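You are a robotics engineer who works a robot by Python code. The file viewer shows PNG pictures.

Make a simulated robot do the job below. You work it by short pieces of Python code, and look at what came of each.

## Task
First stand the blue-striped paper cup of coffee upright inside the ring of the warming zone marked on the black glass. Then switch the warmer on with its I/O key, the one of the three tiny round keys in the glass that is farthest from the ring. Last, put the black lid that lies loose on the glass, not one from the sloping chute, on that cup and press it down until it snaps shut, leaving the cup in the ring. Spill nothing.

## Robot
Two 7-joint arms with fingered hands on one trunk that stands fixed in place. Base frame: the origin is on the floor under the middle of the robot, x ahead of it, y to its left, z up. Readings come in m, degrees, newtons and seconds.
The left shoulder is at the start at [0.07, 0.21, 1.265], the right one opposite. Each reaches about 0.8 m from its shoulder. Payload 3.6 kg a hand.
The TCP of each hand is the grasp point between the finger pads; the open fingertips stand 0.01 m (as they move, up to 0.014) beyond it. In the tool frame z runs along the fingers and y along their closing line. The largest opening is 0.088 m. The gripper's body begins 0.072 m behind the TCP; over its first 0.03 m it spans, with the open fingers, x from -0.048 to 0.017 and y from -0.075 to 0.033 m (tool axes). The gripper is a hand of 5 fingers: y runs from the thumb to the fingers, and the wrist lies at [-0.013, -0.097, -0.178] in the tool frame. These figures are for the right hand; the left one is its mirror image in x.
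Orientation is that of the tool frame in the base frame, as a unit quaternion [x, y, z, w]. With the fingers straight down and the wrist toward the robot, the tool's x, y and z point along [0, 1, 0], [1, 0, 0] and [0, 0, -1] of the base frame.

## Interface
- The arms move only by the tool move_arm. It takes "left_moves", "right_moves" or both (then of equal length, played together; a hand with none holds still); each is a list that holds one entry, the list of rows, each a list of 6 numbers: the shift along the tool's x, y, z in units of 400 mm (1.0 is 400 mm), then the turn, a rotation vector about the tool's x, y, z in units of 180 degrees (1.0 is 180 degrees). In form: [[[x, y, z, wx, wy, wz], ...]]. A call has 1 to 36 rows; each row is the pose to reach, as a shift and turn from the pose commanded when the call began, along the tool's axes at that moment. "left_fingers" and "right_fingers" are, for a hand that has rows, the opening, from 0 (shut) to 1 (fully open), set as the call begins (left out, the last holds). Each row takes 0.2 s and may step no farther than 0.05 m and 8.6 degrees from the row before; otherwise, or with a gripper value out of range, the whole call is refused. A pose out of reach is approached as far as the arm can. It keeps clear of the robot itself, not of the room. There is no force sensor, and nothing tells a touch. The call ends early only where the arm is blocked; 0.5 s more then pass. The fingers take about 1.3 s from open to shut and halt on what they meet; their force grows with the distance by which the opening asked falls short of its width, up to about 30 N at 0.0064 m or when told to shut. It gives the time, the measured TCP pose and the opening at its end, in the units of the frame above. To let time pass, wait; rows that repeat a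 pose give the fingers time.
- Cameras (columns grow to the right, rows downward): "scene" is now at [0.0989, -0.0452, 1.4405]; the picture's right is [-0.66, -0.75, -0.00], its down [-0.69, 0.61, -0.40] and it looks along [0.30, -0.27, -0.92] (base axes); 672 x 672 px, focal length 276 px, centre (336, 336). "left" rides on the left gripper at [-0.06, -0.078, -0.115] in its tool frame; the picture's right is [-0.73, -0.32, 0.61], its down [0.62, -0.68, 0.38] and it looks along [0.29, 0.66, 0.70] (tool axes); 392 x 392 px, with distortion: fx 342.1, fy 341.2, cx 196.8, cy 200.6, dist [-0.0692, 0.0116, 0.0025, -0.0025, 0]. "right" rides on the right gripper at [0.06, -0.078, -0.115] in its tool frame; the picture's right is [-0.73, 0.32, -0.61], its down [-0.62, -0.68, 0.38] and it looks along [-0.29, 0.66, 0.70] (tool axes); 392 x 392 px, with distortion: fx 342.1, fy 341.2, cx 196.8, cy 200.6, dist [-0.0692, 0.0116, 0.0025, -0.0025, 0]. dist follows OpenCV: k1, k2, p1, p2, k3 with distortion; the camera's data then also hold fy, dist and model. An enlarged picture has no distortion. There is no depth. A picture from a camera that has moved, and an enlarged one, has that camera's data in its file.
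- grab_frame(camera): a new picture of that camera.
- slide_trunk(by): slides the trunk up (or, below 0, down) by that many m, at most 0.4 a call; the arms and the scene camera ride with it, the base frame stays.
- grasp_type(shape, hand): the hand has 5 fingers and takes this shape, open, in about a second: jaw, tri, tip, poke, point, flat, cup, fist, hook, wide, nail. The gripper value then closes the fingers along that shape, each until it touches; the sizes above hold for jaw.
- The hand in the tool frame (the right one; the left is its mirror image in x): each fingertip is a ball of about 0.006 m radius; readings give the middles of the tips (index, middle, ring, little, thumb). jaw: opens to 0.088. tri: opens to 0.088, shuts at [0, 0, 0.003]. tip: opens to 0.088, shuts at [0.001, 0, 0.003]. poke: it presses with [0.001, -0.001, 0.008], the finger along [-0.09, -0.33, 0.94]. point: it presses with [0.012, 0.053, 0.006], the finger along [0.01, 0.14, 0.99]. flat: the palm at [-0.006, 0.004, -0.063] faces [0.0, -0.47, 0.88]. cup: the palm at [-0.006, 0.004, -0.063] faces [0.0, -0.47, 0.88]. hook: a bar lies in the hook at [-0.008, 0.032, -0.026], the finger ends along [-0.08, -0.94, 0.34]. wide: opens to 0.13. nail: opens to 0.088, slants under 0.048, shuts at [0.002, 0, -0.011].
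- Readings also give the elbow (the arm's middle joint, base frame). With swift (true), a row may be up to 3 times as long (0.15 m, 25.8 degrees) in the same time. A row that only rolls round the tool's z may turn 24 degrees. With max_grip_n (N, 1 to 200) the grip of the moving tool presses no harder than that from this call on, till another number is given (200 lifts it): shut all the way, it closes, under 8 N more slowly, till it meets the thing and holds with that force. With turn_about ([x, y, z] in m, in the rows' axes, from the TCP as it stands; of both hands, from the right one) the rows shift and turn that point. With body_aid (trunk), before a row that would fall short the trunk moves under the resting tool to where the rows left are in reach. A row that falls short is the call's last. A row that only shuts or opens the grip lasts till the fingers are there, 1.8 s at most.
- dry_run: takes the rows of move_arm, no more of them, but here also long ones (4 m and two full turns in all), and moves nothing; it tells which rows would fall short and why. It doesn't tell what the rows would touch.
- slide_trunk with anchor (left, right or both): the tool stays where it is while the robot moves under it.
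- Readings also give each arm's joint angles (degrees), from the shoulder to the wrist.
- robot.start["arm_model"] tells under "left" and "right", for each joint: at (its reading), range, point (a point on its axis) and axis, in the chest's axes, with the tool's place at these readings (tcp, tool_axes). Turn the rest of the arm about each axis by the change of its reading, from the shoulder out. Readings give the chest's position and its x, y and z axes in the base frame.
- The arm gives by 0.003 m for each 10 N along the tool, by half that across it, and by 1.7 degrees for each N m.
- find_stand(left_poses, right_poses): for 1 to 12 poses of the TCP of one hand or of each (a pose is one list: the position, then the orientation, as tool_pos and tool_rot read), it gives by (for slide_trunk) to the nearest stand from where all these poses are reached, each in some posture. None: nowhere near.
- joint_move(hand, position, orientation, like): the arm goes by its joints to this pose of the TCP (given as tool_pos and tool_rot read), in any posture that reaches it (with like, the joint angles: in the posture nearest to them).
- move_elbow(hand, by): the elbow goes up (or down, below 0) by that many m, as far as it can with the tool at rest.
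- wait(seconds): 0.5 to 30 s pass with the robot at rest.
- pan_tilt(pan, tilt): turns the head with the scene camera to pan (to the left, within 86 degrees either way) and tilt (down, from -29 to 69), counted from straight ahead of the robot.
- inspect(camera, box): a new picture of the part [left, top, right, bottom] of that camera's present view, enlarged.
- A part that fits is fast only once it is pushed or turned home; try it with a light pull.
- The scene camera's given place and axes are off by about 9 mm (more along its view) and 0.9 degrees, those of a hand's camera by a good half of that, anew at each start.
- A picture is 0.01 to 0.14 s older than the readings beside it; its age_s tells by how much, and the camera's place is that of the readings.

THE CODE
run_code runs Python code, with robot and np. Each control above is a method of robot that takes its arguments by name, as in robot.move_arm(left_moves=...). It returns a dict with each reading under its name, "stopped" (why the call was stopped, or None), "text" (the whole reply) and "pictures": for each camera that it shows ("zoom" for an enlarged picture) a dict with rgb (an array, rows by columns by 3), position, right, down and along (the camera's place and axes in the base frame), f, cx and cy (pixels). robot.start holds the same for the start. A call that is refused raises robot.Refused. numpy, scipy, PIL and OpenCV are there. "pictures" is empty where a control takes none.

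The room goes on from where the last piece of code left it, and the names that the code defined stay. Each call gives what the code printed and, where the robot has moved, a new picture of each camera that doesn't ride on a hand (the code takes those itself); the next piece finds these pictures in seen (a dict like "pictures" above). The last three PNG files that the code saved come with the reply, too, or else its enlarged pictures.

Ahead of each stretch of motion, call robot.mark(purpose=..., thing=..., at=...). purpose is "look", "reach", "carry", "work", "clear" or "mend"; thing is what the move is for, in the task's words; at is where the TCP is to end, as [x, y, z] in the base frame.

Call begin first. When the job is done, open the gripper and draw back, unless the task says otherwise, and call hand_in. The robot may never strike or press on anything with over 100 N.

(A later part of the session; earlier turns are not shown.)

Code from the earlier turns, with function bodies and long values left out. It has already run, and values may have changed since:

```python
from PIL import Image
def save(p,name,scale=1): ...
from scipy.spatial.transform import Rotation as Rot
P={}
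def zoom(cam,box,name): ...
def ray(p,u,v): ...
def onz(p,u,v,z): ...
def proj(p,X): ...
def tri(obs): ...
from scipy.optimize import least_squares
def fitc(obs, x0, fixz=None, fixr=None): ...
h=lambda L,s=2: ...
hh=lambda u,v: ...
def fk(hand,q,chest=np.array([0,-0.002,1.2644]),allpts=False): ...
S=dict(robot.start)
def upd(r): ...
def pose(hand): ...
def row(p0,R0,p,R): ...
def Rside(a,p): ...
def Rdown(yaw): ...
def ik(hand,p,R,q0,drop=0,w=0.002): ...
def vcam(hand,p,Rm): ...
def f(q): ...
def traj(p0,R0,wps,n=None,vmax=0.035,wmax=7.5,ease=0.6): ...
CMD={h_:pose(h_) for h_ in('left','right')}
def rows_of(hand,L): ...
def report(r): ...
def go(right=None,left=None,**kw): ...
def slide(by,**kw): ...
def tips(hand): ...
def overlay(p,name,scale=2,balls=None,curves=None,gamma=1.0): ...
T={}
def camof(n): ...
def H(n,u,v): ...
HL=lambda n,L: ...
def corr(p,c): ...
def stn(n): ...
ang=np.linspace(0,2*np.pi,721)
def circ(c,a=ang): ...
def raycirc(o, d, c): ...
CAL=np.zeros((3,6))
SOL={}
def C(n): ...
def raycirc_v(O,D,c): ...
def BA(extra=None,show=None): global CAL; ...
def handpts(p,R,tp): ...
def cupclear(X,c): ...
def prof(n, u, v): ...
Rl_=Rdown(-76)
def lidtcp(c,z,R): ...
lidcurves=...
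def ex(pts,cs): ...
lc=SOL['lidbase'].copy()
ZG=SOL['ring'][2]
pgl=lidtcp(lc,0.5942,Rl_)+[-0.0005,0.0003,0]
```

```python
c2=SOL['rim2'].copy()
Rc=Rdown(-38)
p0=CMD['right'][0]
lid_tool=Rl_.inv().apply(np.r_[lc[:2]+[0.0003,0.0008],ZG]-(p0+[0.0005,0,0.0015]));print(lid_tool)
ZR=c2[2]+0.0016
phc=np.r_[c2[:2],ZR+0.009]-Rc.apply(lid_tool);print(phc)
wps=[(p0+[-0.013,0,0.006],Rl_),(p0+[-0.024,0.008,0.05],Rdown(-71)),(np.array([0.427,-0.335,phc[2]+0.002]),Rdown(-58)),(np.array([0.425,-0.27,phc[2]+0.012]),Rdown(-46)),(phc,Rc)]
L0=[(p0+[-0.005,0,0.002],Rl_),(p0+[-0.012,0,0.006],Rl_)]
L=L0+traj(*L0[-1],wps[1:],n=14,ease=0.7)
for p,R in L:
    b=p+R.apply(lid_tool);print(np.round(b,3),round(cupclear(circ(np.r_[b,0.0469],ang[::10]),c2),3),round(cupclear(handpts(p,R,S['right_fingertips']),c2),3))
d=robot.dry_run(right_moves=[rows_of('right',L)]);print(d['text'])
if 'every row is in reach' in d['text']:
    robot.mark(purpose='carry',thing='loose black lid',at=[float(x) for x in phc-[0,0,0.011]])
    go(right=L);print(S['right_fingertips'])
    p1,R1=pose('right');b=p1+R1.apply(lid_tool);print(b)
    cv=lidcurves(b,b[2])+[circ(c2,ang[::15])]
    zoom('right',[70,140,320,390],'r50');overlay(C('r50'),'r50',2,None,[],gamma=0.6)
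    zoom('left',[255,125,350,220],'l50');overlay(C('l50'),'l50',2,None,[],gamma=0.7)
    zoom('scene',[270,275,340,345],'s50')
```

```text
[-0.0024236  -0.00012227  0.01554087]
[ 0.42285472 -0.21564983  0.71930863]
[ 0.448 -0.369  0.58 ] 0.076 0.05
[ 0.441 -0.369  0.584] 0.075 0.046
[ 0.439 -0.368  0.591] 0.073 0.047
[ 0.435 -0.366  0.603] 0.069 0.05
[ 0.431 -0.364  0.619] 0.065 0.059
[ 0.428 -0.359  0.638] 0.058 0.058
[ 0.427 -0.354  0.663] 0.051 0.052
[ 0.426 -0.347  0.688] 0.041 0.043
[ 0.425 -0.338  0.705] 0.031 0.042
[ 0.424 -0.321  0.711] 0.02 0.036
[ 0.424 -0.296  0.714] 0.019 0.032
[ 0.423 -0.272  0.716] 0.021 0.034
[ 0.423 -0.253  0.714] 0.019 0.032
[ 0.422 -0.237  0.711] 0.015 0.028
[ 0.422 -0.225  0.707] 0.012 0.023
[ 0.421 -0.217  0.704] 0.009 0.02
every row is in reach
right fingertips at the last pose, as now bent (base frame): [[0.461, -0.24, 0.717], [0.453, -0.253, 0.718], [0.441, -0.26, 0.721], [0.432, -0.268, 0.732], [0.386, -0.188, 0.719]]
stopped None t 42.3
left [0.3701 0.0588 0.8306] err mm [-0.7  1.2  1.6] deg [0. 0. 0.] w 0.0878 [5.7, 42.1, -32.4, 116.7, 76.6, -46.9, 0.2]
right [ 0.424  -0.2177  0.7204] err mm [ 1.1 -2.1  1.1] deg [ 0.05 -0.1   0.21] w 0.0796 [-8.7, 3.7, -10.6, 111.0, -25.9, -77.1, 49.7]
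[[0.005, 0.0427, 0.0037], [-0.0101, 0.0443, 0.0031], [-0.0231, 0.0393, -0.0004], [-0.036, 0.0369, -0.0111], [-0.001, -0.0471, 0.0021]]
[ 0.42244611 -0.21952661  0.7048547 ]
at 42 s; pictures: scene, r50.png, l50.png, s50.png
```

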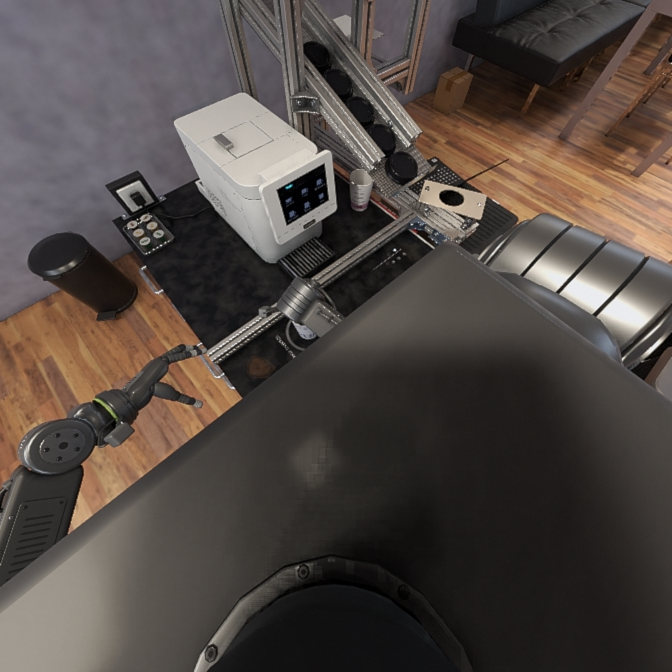

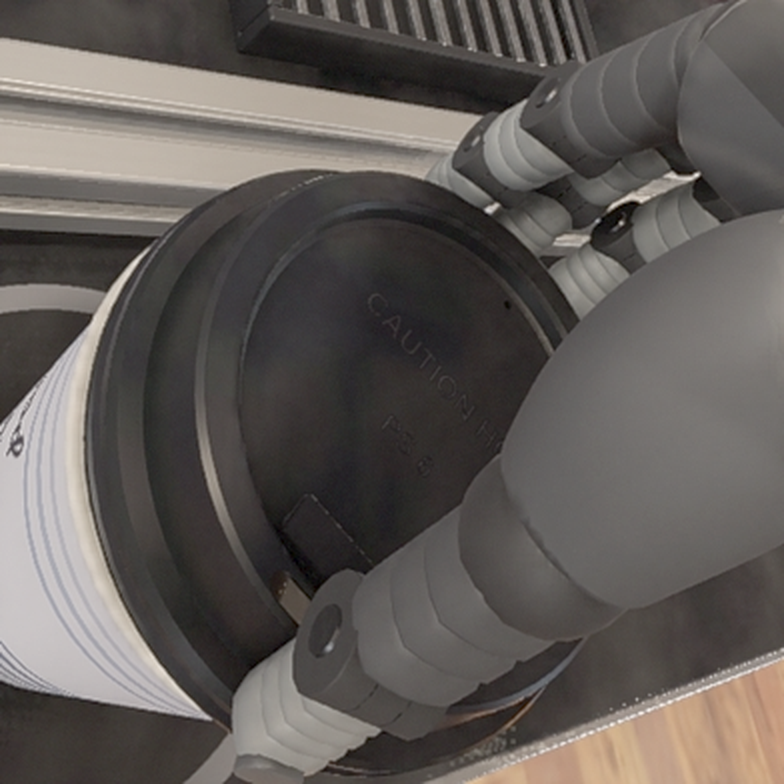

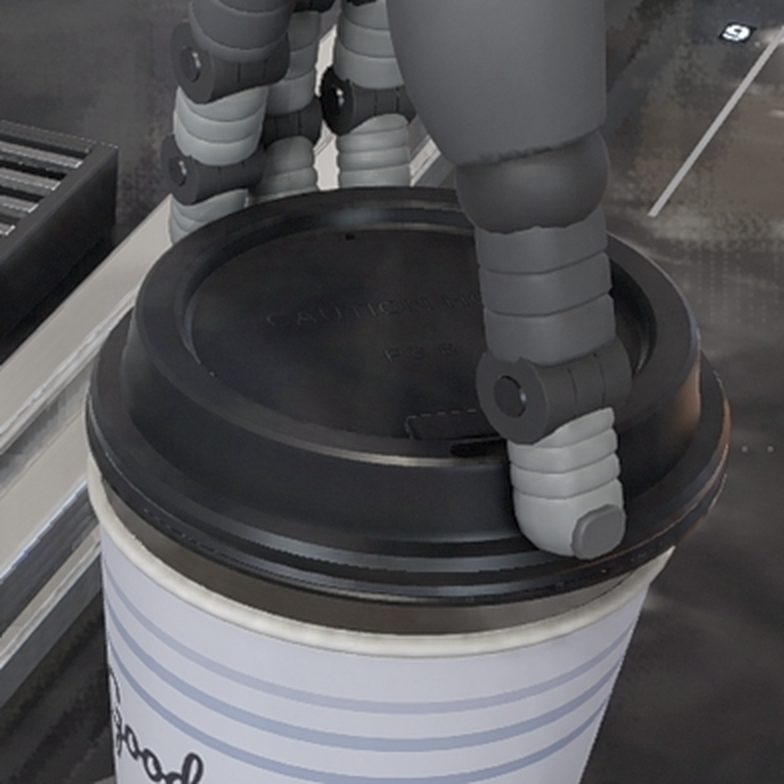

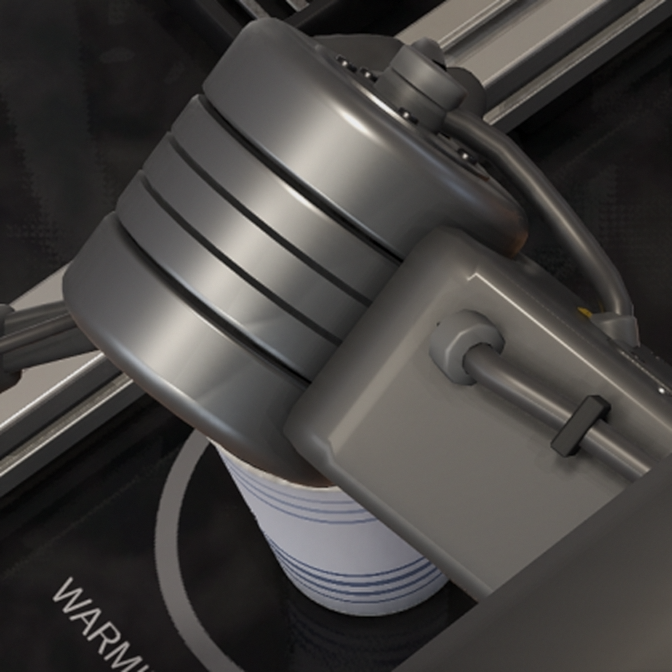

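```python
VENT=SOL['vent']-SOL['lidbase'][:3];VR=np.hypot(*VENT[:2]);VH=VENT[2];HT=SOL['lidtop'][2]-SOL['lidbase'][2];RB=SOL['lidbase'][3];RT=SOL['lidtop'][3]
print(VR,VH,HT,RB,RT)
def fitlid(base,topo,vent,rim,b0,cupc=None):
    cupc=c2 if cupc is None else cupc
    names=sorted({o[0] for o in base+topo+vent+rim});sts=sorted({stn(n) for n in names})
    def cams(x): return {n:corr(P[n],CAL[camof(n)]+x[6+6*sts.index(stn(n)):12+6*sts.index(stn(n))]) for n in names}
    def rays(Q,L):
        r=[ray(Q[n],u,v) for n,u,v in L];return np.array([a for a,b in r]),np.array([b for a,b in r])
    def res(x):
        Q=cams(x);Rm=Rot.from_rotvec([x[3],x[4],0]).as_matrix();out=[]
        for L,c in((base,[0,0,0.0003,RB]),(topo,[0,0,HT,RT])):
            O,D=rays(Q,L);out.append(raycirc_v((O-x[:3])@Rm,D@Rm,np.array(c))[0]/0.0003)
        if vent:
            O,D=rays(Q,vent);V=x[:3]+Rm@[VR*np.cos(x[5]),VR*np.sin(x[5]),VH]-O;out.append((V-(V*D).sum(1)[:,None]*D).ravel()/0.0004)
        O,D=rays(Q,rim);out.append((raycirc_v(O,D,cupc)[0]-0.0016)/0.0003)
        out.append((x[6:].reshape(-1,6)/([0.001]*3+[0.002]*3)).ravel());out.append([(x[5]+0.95)/10])
        return np.concatenate(out)
    s=least_squares(res,np.r_[b0,0,0,-0.95,np.zeros(6*len(sts))],x_scale=0.001,loss='soft_l1',f_scale=2)
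    sd=np.sqrt(np.diag(np.linalg.inv(s.jac.T@s.jac)));x=s.x
    print('cost',round(s.cost,1),len(s.fun),'lid-cup mm',np.round((x[:3]-np.r_[cupc[:2],cupc[2]+0.0016])*1000,2),'tilt deg',np.round(np.degrees(x[3:5]),2),'sd',np.round(sd[:3]*1000,2),np.round(np.degrees(sd[3:5]),2))
    print(np.round(x[6:].reshape(-1,6)*1000,1));print(np.round(s.fun,1))
    Rm=Rot.from_rotvec([x[3],x[4],0]).as_matrix()
    cv=[circ([0,0,0.0003,RB],ang[::10])@Rm.T+x[:3],circ([0,0,HT,RT],ang[::10])@Rm.T+x[:3],circ(cupc,ang[::20])]
    return x,cams(x),cv
base=HL('r50',[(118,295),(92,380),(85,450),(98,540),(140,630),(210,715),(450,765),(530,705),(583,642)])+HL('l50',[(88,440),(105,485),(170,540),(280,587),(410,604),(520,597),(660,550),(715,495),(729,440)])
topo=HL('r50',[(330,174),(400,173),(480,208),(540,258),(578,320),(250,222),(205,310),(195,400),(210,500),(250,580)])+HL('l50',[(133,310),(160,262),(240,212),(380,186),(450,189),(620,240),(680,300),(698,350),(680,395),(160,370),(250,432),(400,462),(500,460)])
vent=[H('r50',508,304),H('l50',350,237)]
rim=HL('l50',[(92,505),(130,555),(220,612),(320,644),(420,654),(520,642),(600,608),(660,570)])+HL('r50',[(100,310),(75,380),(70,450),(85,540),(125,630),(190,710)])
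x,Q,cv=fitlid(base,topo,vent,rim,b)
overlay(Q['r50'],'r50o',3,None,cv,gamma=0.6);overlay(Q['l50'],'l50o',3,None,cv,gamma=0.6)
```

```text
0.0298978516327653 0.015787193563440494 0.018813130565270453 0.04692671763506199 0.04031703467644492
cost 60.8 74 lid-cup mm [-2.2  -0.86  8.27] tilt deg [-0.49  1.95] sd [0.25 0.32 0.38] [0.24 0.28]
[[-0.1  0.3  1.2 -1.1 -0.2 -0.9]
 [-1.7  2.9  2.2  0.1 -0.4  1.2]]
[ 0.9 -0.3  0.5  0.8 -0.8 -1.2 -0.7  1.4 10.8  0.5  2.1  1.1  1.9  0.9  0.4  0.5 -0.3  0.3  0.4  0.3 -0.6  0.4 -2.8  0.2 -0.6 -0.6  0.5 -0.7  0.1
 -1.   0.3  1.1  0.7 -1.1 -3.6  0.3  2.8 -2.6 -1.  -1.5 -1.1 -0.7 -0.5  0.3  0.6  0.7 -0.8  0.9 -0.6 -0.9 -0.   0.4 -0.3 -2.6  1.6  1.   0.7 -0.4
 -1.  -0.4  2.9 -0.1  0.3  1.2 -0.6 -0.1 -0.5 -1.7  2.9  2.2  0.1 -0.2  0.6  0. ]
at 42 s; pictures: r50o.png, l50o.png
```

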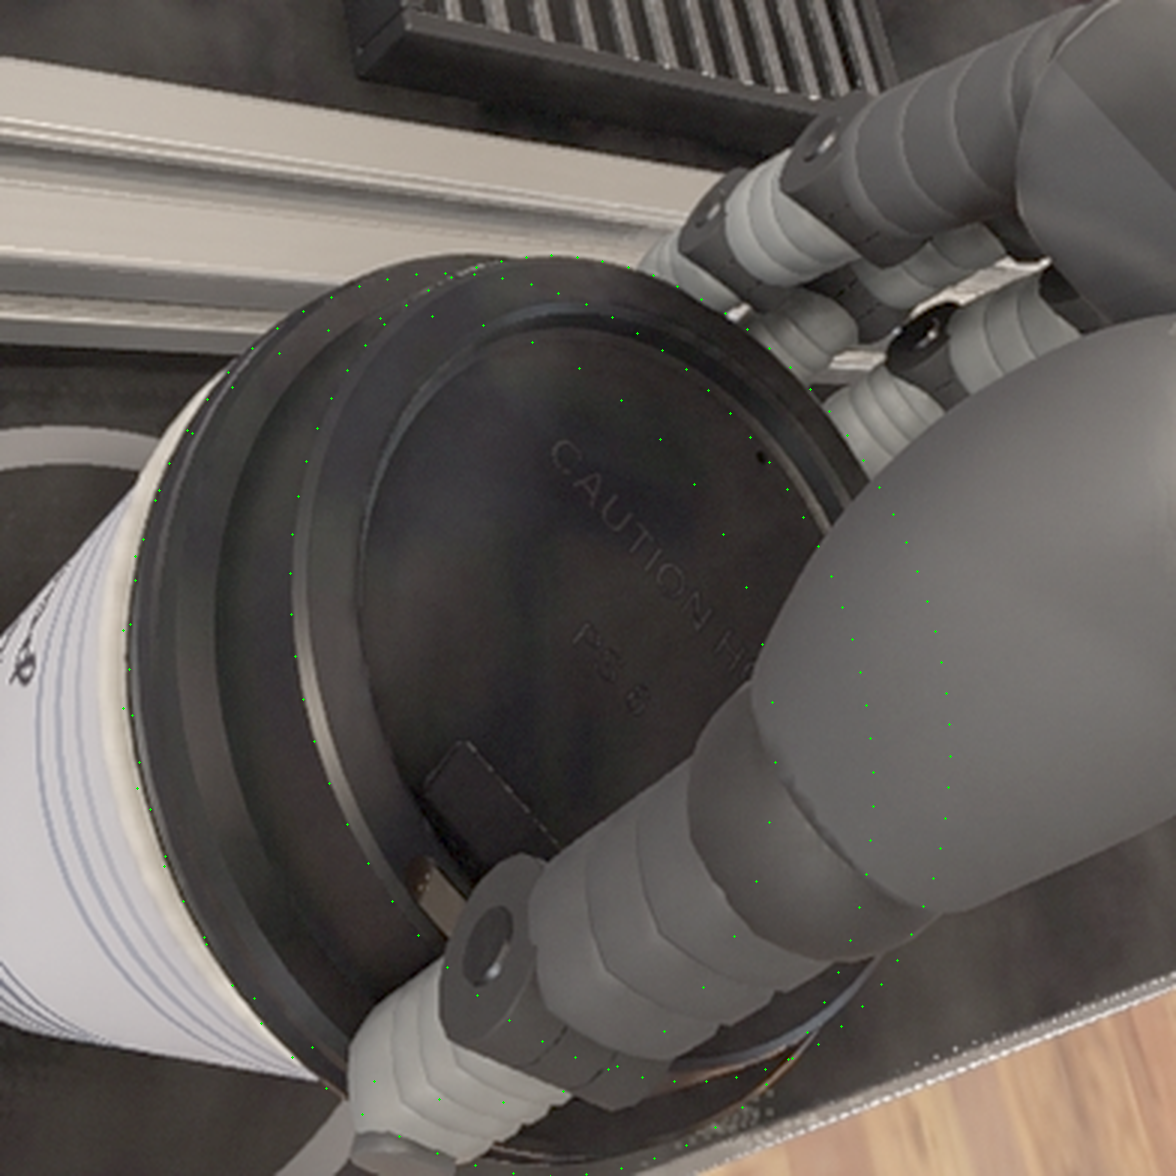

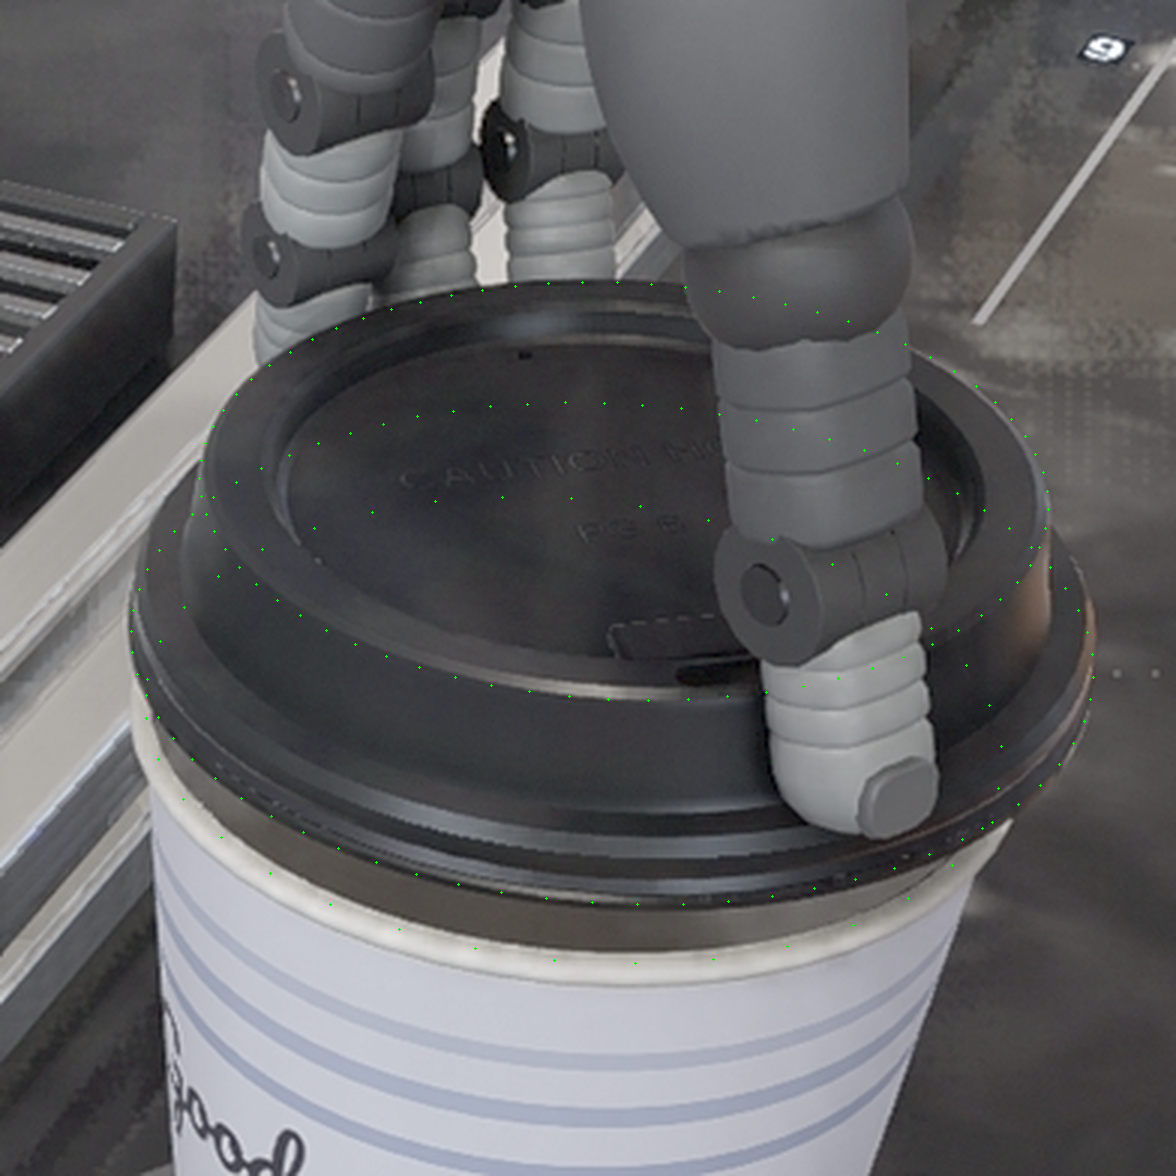

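```python
zoom('right',[85,160,315,390],'r51')
a=(255*(P['r46']['rgb']/255.)**0.6).mean(2);b_=(255*(P['r51']['rgb']/255.)**0.6).mean(2)
im=np.stack([a,b_,b_],2);im=np.clip((im-40)*2.2,0,255).astype(np.uint8)
Image.fromarray(im).resize((1176,1176),Image.LANCZOS).save('cmp.png')
zoom('right',[70,190,190,310],'r52');overlay(P['r52'],'r52',2,gamma=0.6)
zoom('right',[70,272,190,392],'r53');overlay(P['r53'],'r53',2,gamma=0.6)
```

```text
at 42 s; pictures: cmp.png, r52.png, r53.png
```

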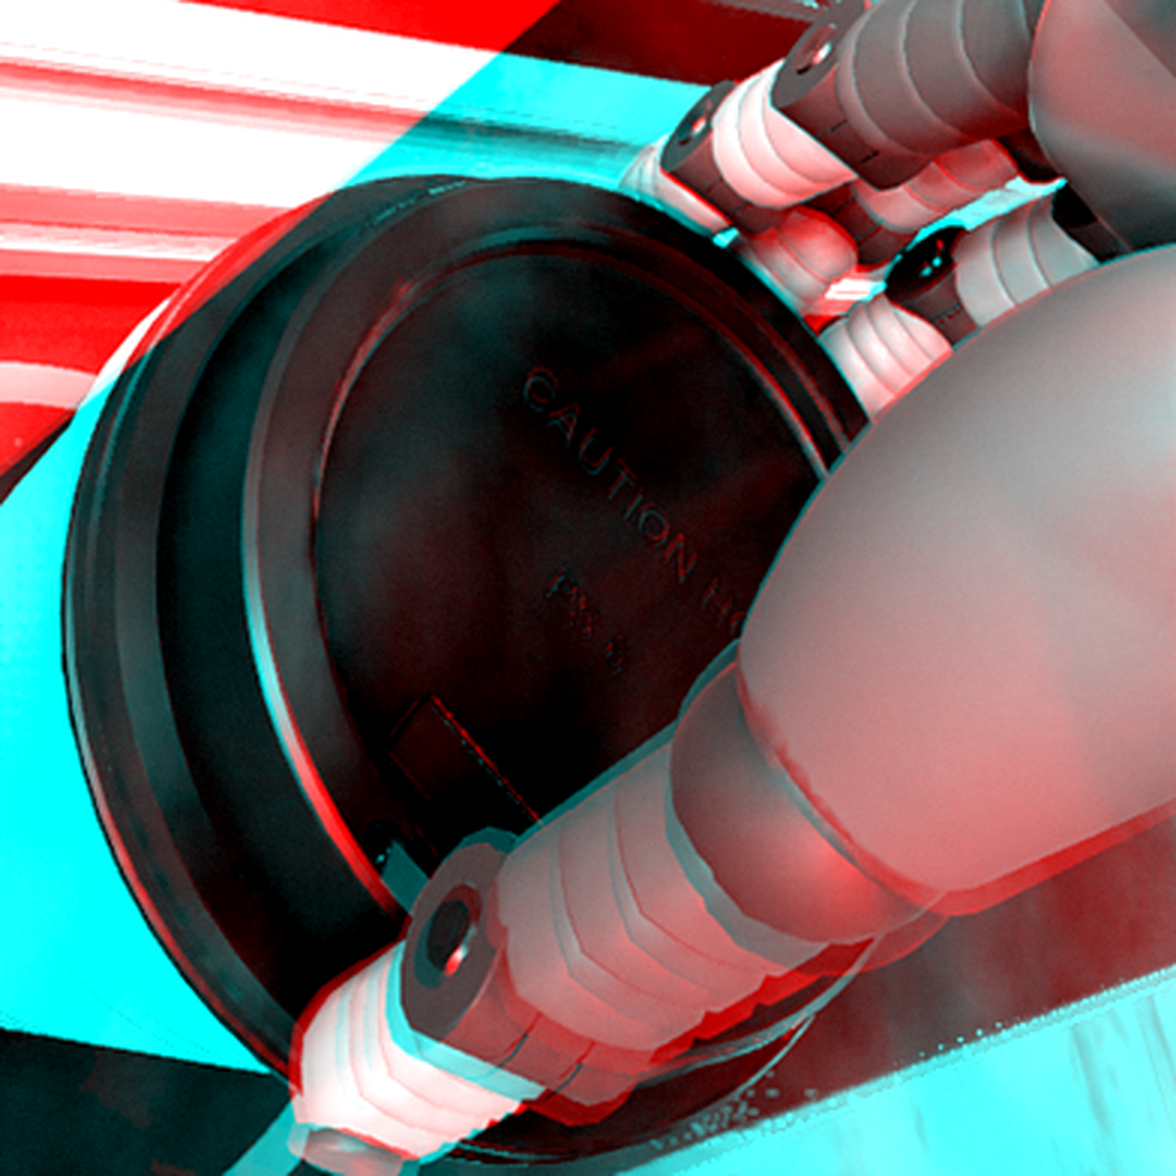

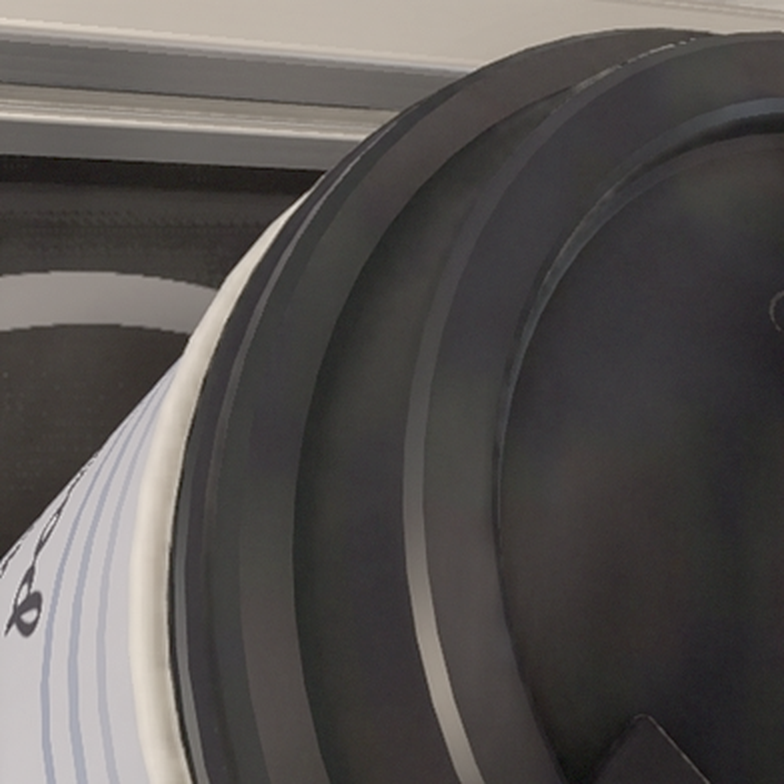

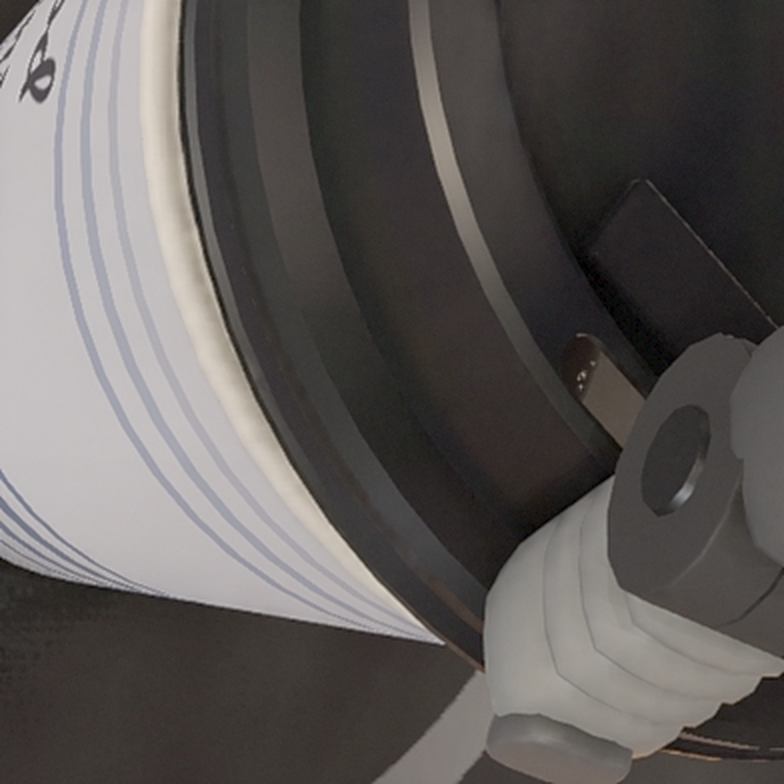

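```python
base=HL('r52',[(260,262),(205,380),(176,490),(167,600),(172,700),(184,780)])+HL('r53',[(180,100),(190,210),(225,335),(290,465),(370,570),(445,643)])+HL('l50',[(105,485),(170,540),(280,587),(410,604),(520,597),(660,550),(715,495),(729,450)])
topo=HL('r50',[(400,173),(480,208),(540,258),(578,320)])+HL('r52',[(405,450),(425,330),(470,215),(410,600),(455,780)])+HL('l50',[(133,310),(160,262),(240,212),(380,186),(450,189),(620,240),(680,300),(698,350),(400,464),(500,462)])
rim=HL('l50',[(92,505),(130,555),(220,612),(320,646),(420,657),(520,645),(600,608),(660,570)])+HL('r52',[(290,208),(240,265),(190,345),(155,430),(135,510),(130,620),(135,700),(146,780)])+HL('r53',[(141,100),(155,220),(190,340),(255,465),(330,560)])
x,Q,cv=fitlid(base,topo,vent,rim,b)
overlay(Q['r50'],'r50o',3,None,cv,gamma=0.6);overlay(Q['l50'],'l50o',3,None,cv,gamma=0.6)
# lid in the hand while it lay on the glass: same picks, transferred to the r46 camera
for tag,n in(('now','r50'),('on glass','r46')):
    def tr(o):
        q=dict(P[o[0]]);c=C(n) if n=='r46' else corr(P['r50'],CAL[1])
        for k in('position','right','down','along'): q[k]=c[k]
        return ray(q,o[1],o[2])
    Ls=[([tr(o) for o in L if o[0][0]=='r'],c) for L,c in((base,[0,0,0.0003,RB]),(topo,[0,0,HT,RT]))];vo,vd=tr(vent[0])
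    def res(y):
        Rm=Rot.from_rotvec([y[3],y[4],0]).as_matrix()
        V=y[:3]+Rm@[VR*np.cos(y[5]),VR*np.sin(y[5]),VH]-vo
        return np.concatenate([raycirc_v((np.array([a for a,_ in r_])-y[:3])@Rm,np.array([d_ for _,d_ in r_])@Rm,np.array(c))[0]/0.0003 for r_,c in Ls]+[(V-(V@vd)*vd)/0.0004,y[3:5]/0.02])
    s=least_squares(res,np.r_[b if n=='r50' else lc[:3],0,0,-0.95 if n=='r50' else -1.6],x_scale=0.001)
    print(tag,np.round(s.x[:3],4),np.round(np.degrees(s.x[3:]),2),round(s.cost,1))
```

```text
cost 31.7 79 lid-cup mm [-1.78 -1.28  8.17] tilt deg [-0.45  1.37] sd [0.23 0.25 0.37] [0.25 0.35]
[[ 0.1  0.   1.  -0.6 -0.9  0.5]
 [-1.2  2.4  1.9 -1.1  0.5 -0.5]]
[-0.2 -0.2  0.4  0.6  0.9  1.4  0.2  0.8  0.7  0.1 -0.5 -0.5  2.1  1.2  1.7  0.5 -0.1  0.2  0.1  1.2  0.3 -0.1  1.4 -1.3 -1.5 -1.6 -1.2 -1.2 -0.6
  0.1 -1.4 -0.2  1.1  0.9 -0.1 -2.7  0.6 -1.1 -1.  -0.9  0.  -0.3  0.4  0.5 -0.7  0.7 -1.1 -1.7  0.1  1.   0.3 -3.4  1.   0.3  0.1  0.1  0.4  0.6
 -0.2 -0.3  0.4 -0.2 -0.3 -0.1  0.1  0.6  0.1  0.   1.  -0.3 -0.4  0.3 -1.2  2.4  1.9 -0.6  0.2 -0.2  0. ]
now [ 0.4212 -0.218   0.7059] [  0.33   0.05 -51.51] 5.2
on glass [ 0.454  -0.3678  0.5801] [  0.03   0.11 -89.44] 5.1
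at 42 s; pictures: r50o.png, l50o.png
```

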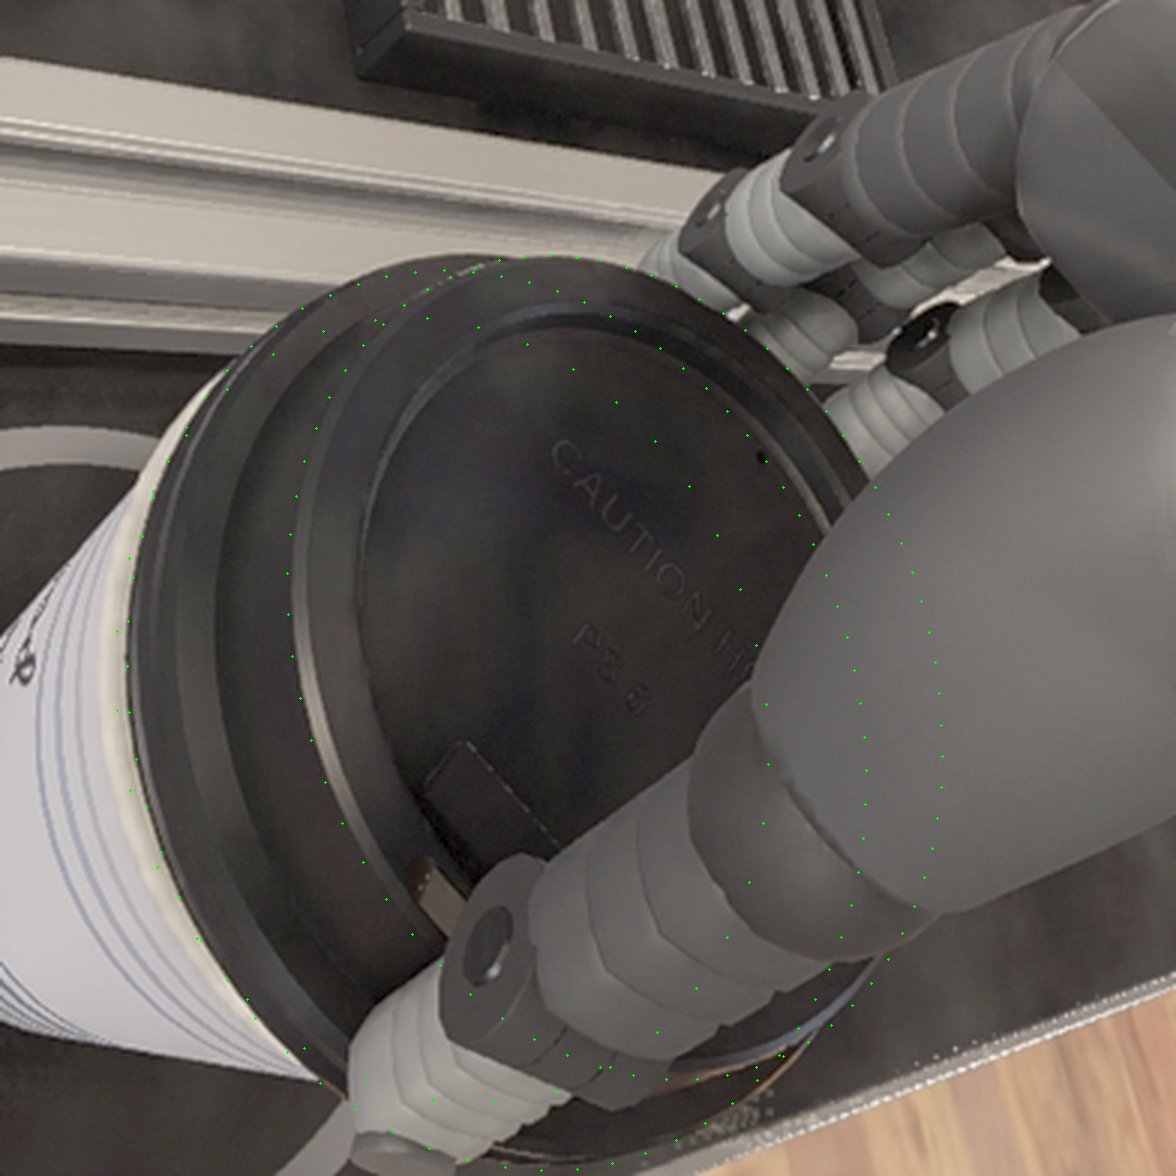

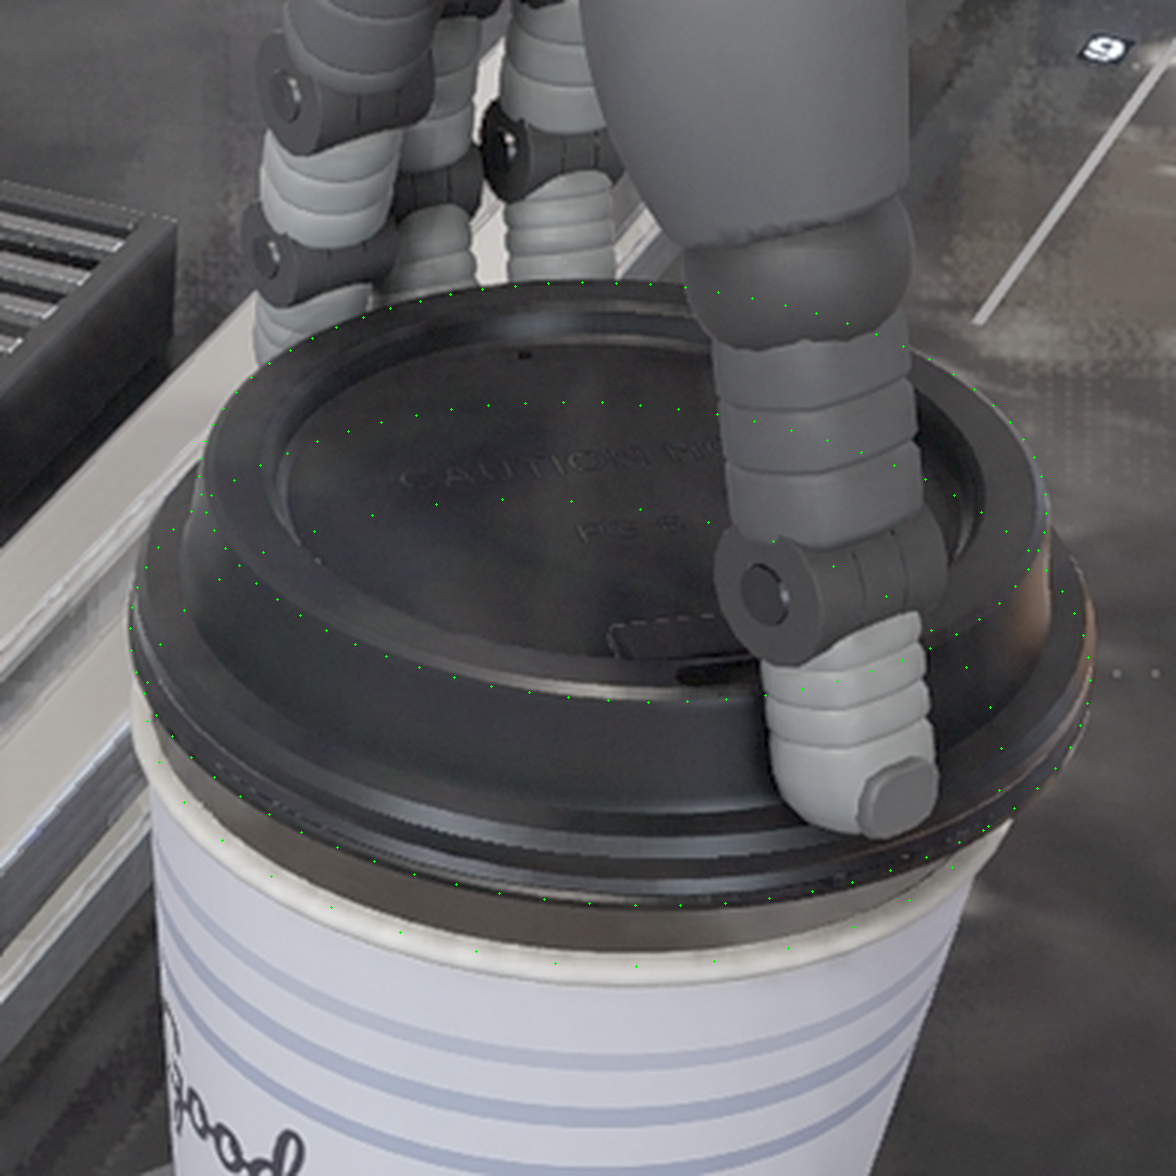

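```python
pc=CMD['right'][0]+[0.0014,0.0008,-0.008]
robot.mark(purpose='carry',thing='loose black lid',at=[float(v) for v in pc])
p0=CMD['right'][0]
go(right=[(p0+[0.001,0.0006,-0.002],Rc),(p0+[0.0014,0.0008,-0.0055],Rc),(pc,Rc)]);print(S['right_fingertips'])
zoom('right',[70,140,320,390],'r54');overlay(C('r54'),'r54',2,None,[],gamma=0.6)
zoom('left',[255,130,350,225],'l54');overlay(C('l54'),'l54',3,None,[],gamma=0.6)
zoom('left',[235,150,385,300],'l55');save(P['l55'],'l55.png',2)
```

```text
stopped None t 43.3
left [0.3701 0.0587 0.8307] err mm [-0.7  1.1  1.7] deg [0. 0. 0.] w 0.0878 [5.7, 42.1, -32.4, 116.7, 76.6, -46.9, 0.2]
right [ 0.4244 -0.2158  0.7125] err mm [ 0.1 -1.   1.2] deg [ 0.15 -0.05 -0.05] w 0.0777 [-8.6, 3.5, -10.6, 109.4, -26.1, -75.8, 50.4]
[[0.005, 0.0427, 0.0037], [-0.0101, 0.0443, 0.0031], [-0.0231, 0.0393, -0.0004], [-0.036, 0.0369, -0.0111], [-0.0005, -0.0471, 0.0016]]
at 43 s; pictures: scene, r54.png, l54.png, l55.png
```

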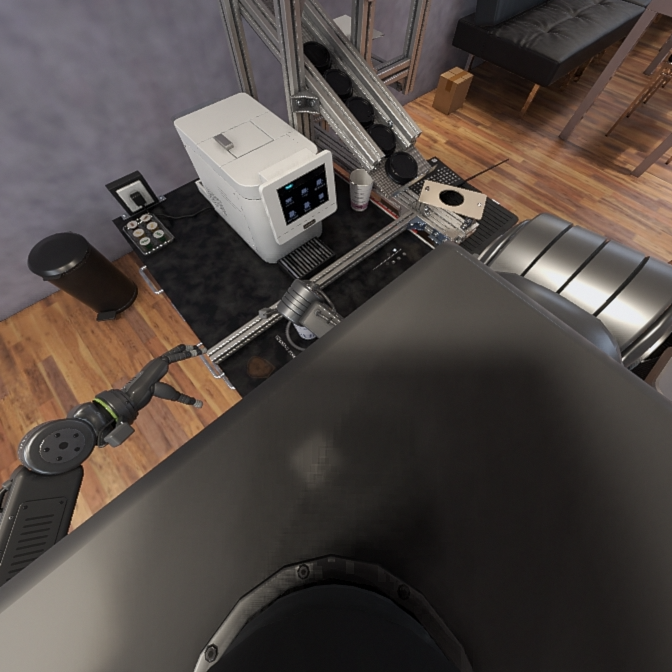

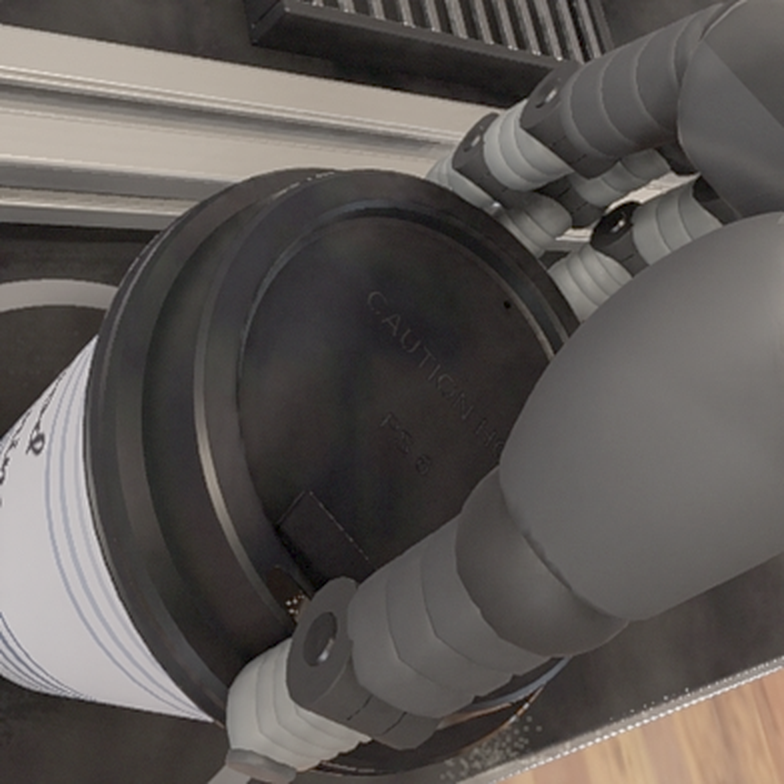

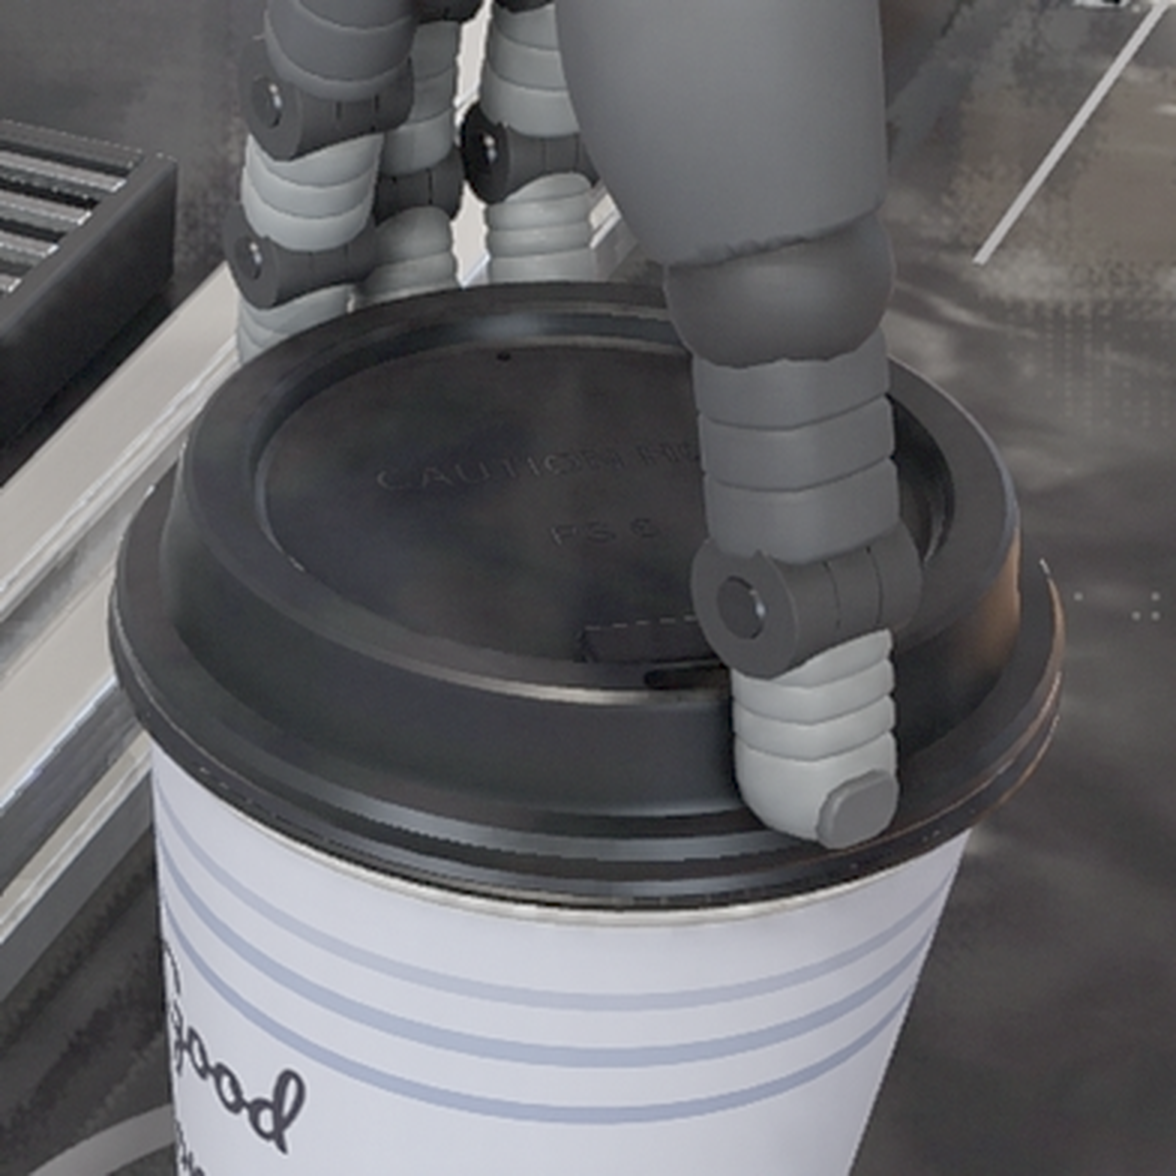

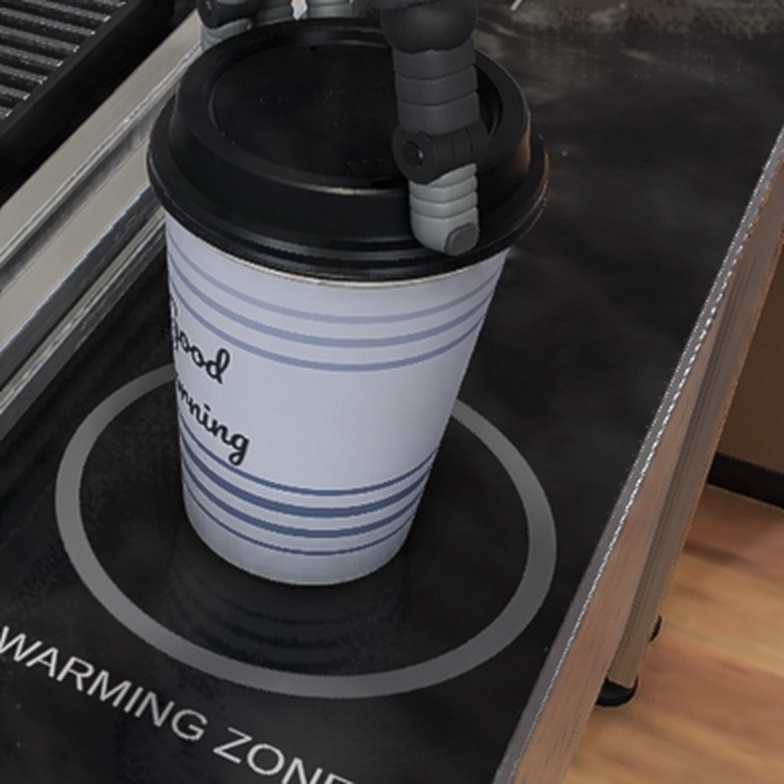

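```python
p0=CMD['right'][0];pp1=p0-[0,0,0.011]
robot.mark(purpose='work',thing='black lid on the cup',at=[float(v) for v in pp1])
go(right=[(p0-[0,0,d_],Rc) for d_ in(0.002,0.0045,0.007,0.009,0.011)]);print(S['right_fingertips'])
zoom('right',[70,140,320,390],'r56');overlay(C('r56'),'r56',2,None,[],gamma=0.6)
zoom('left',[255,130,350,225],'l56');overlay(C('l56'),'l56',3,None,[],gamma=0.6)
zoom('left',[235,150,385,300],'l57');save(P['l57'],'l57.png',2)
```

```text
stopped None t 44.5
left [0.3696 0.0585 0.8307] err mm [-1.2  0.9  1.7] deg [-0.07 -0.02  0.13] w 0.0878 [5.7, 42.1, -32.4, 116.5, 76.7, -46.9, 0.1]
right [ 0.4248 -0.2156  0.7062] err mm [ 0.5 -0.8  5.9] deg [-0.06 -0.41 -0.05] w 0.0773 [-8.6, 3.4, -10.6, 108.0, -26.6, -74.4, 51.1]
[[0.005, 0.0427, 0.0037], [-0.0102, 0.0427, 0.0028], [-0.0231, 0.0393, -0.0004], [-0.036, 0.0369, -0.0111], [0.0006, -0.0479, 0.0022]]
at 45 s; pictures: scene, r56.png, l56.png, l57.png
```

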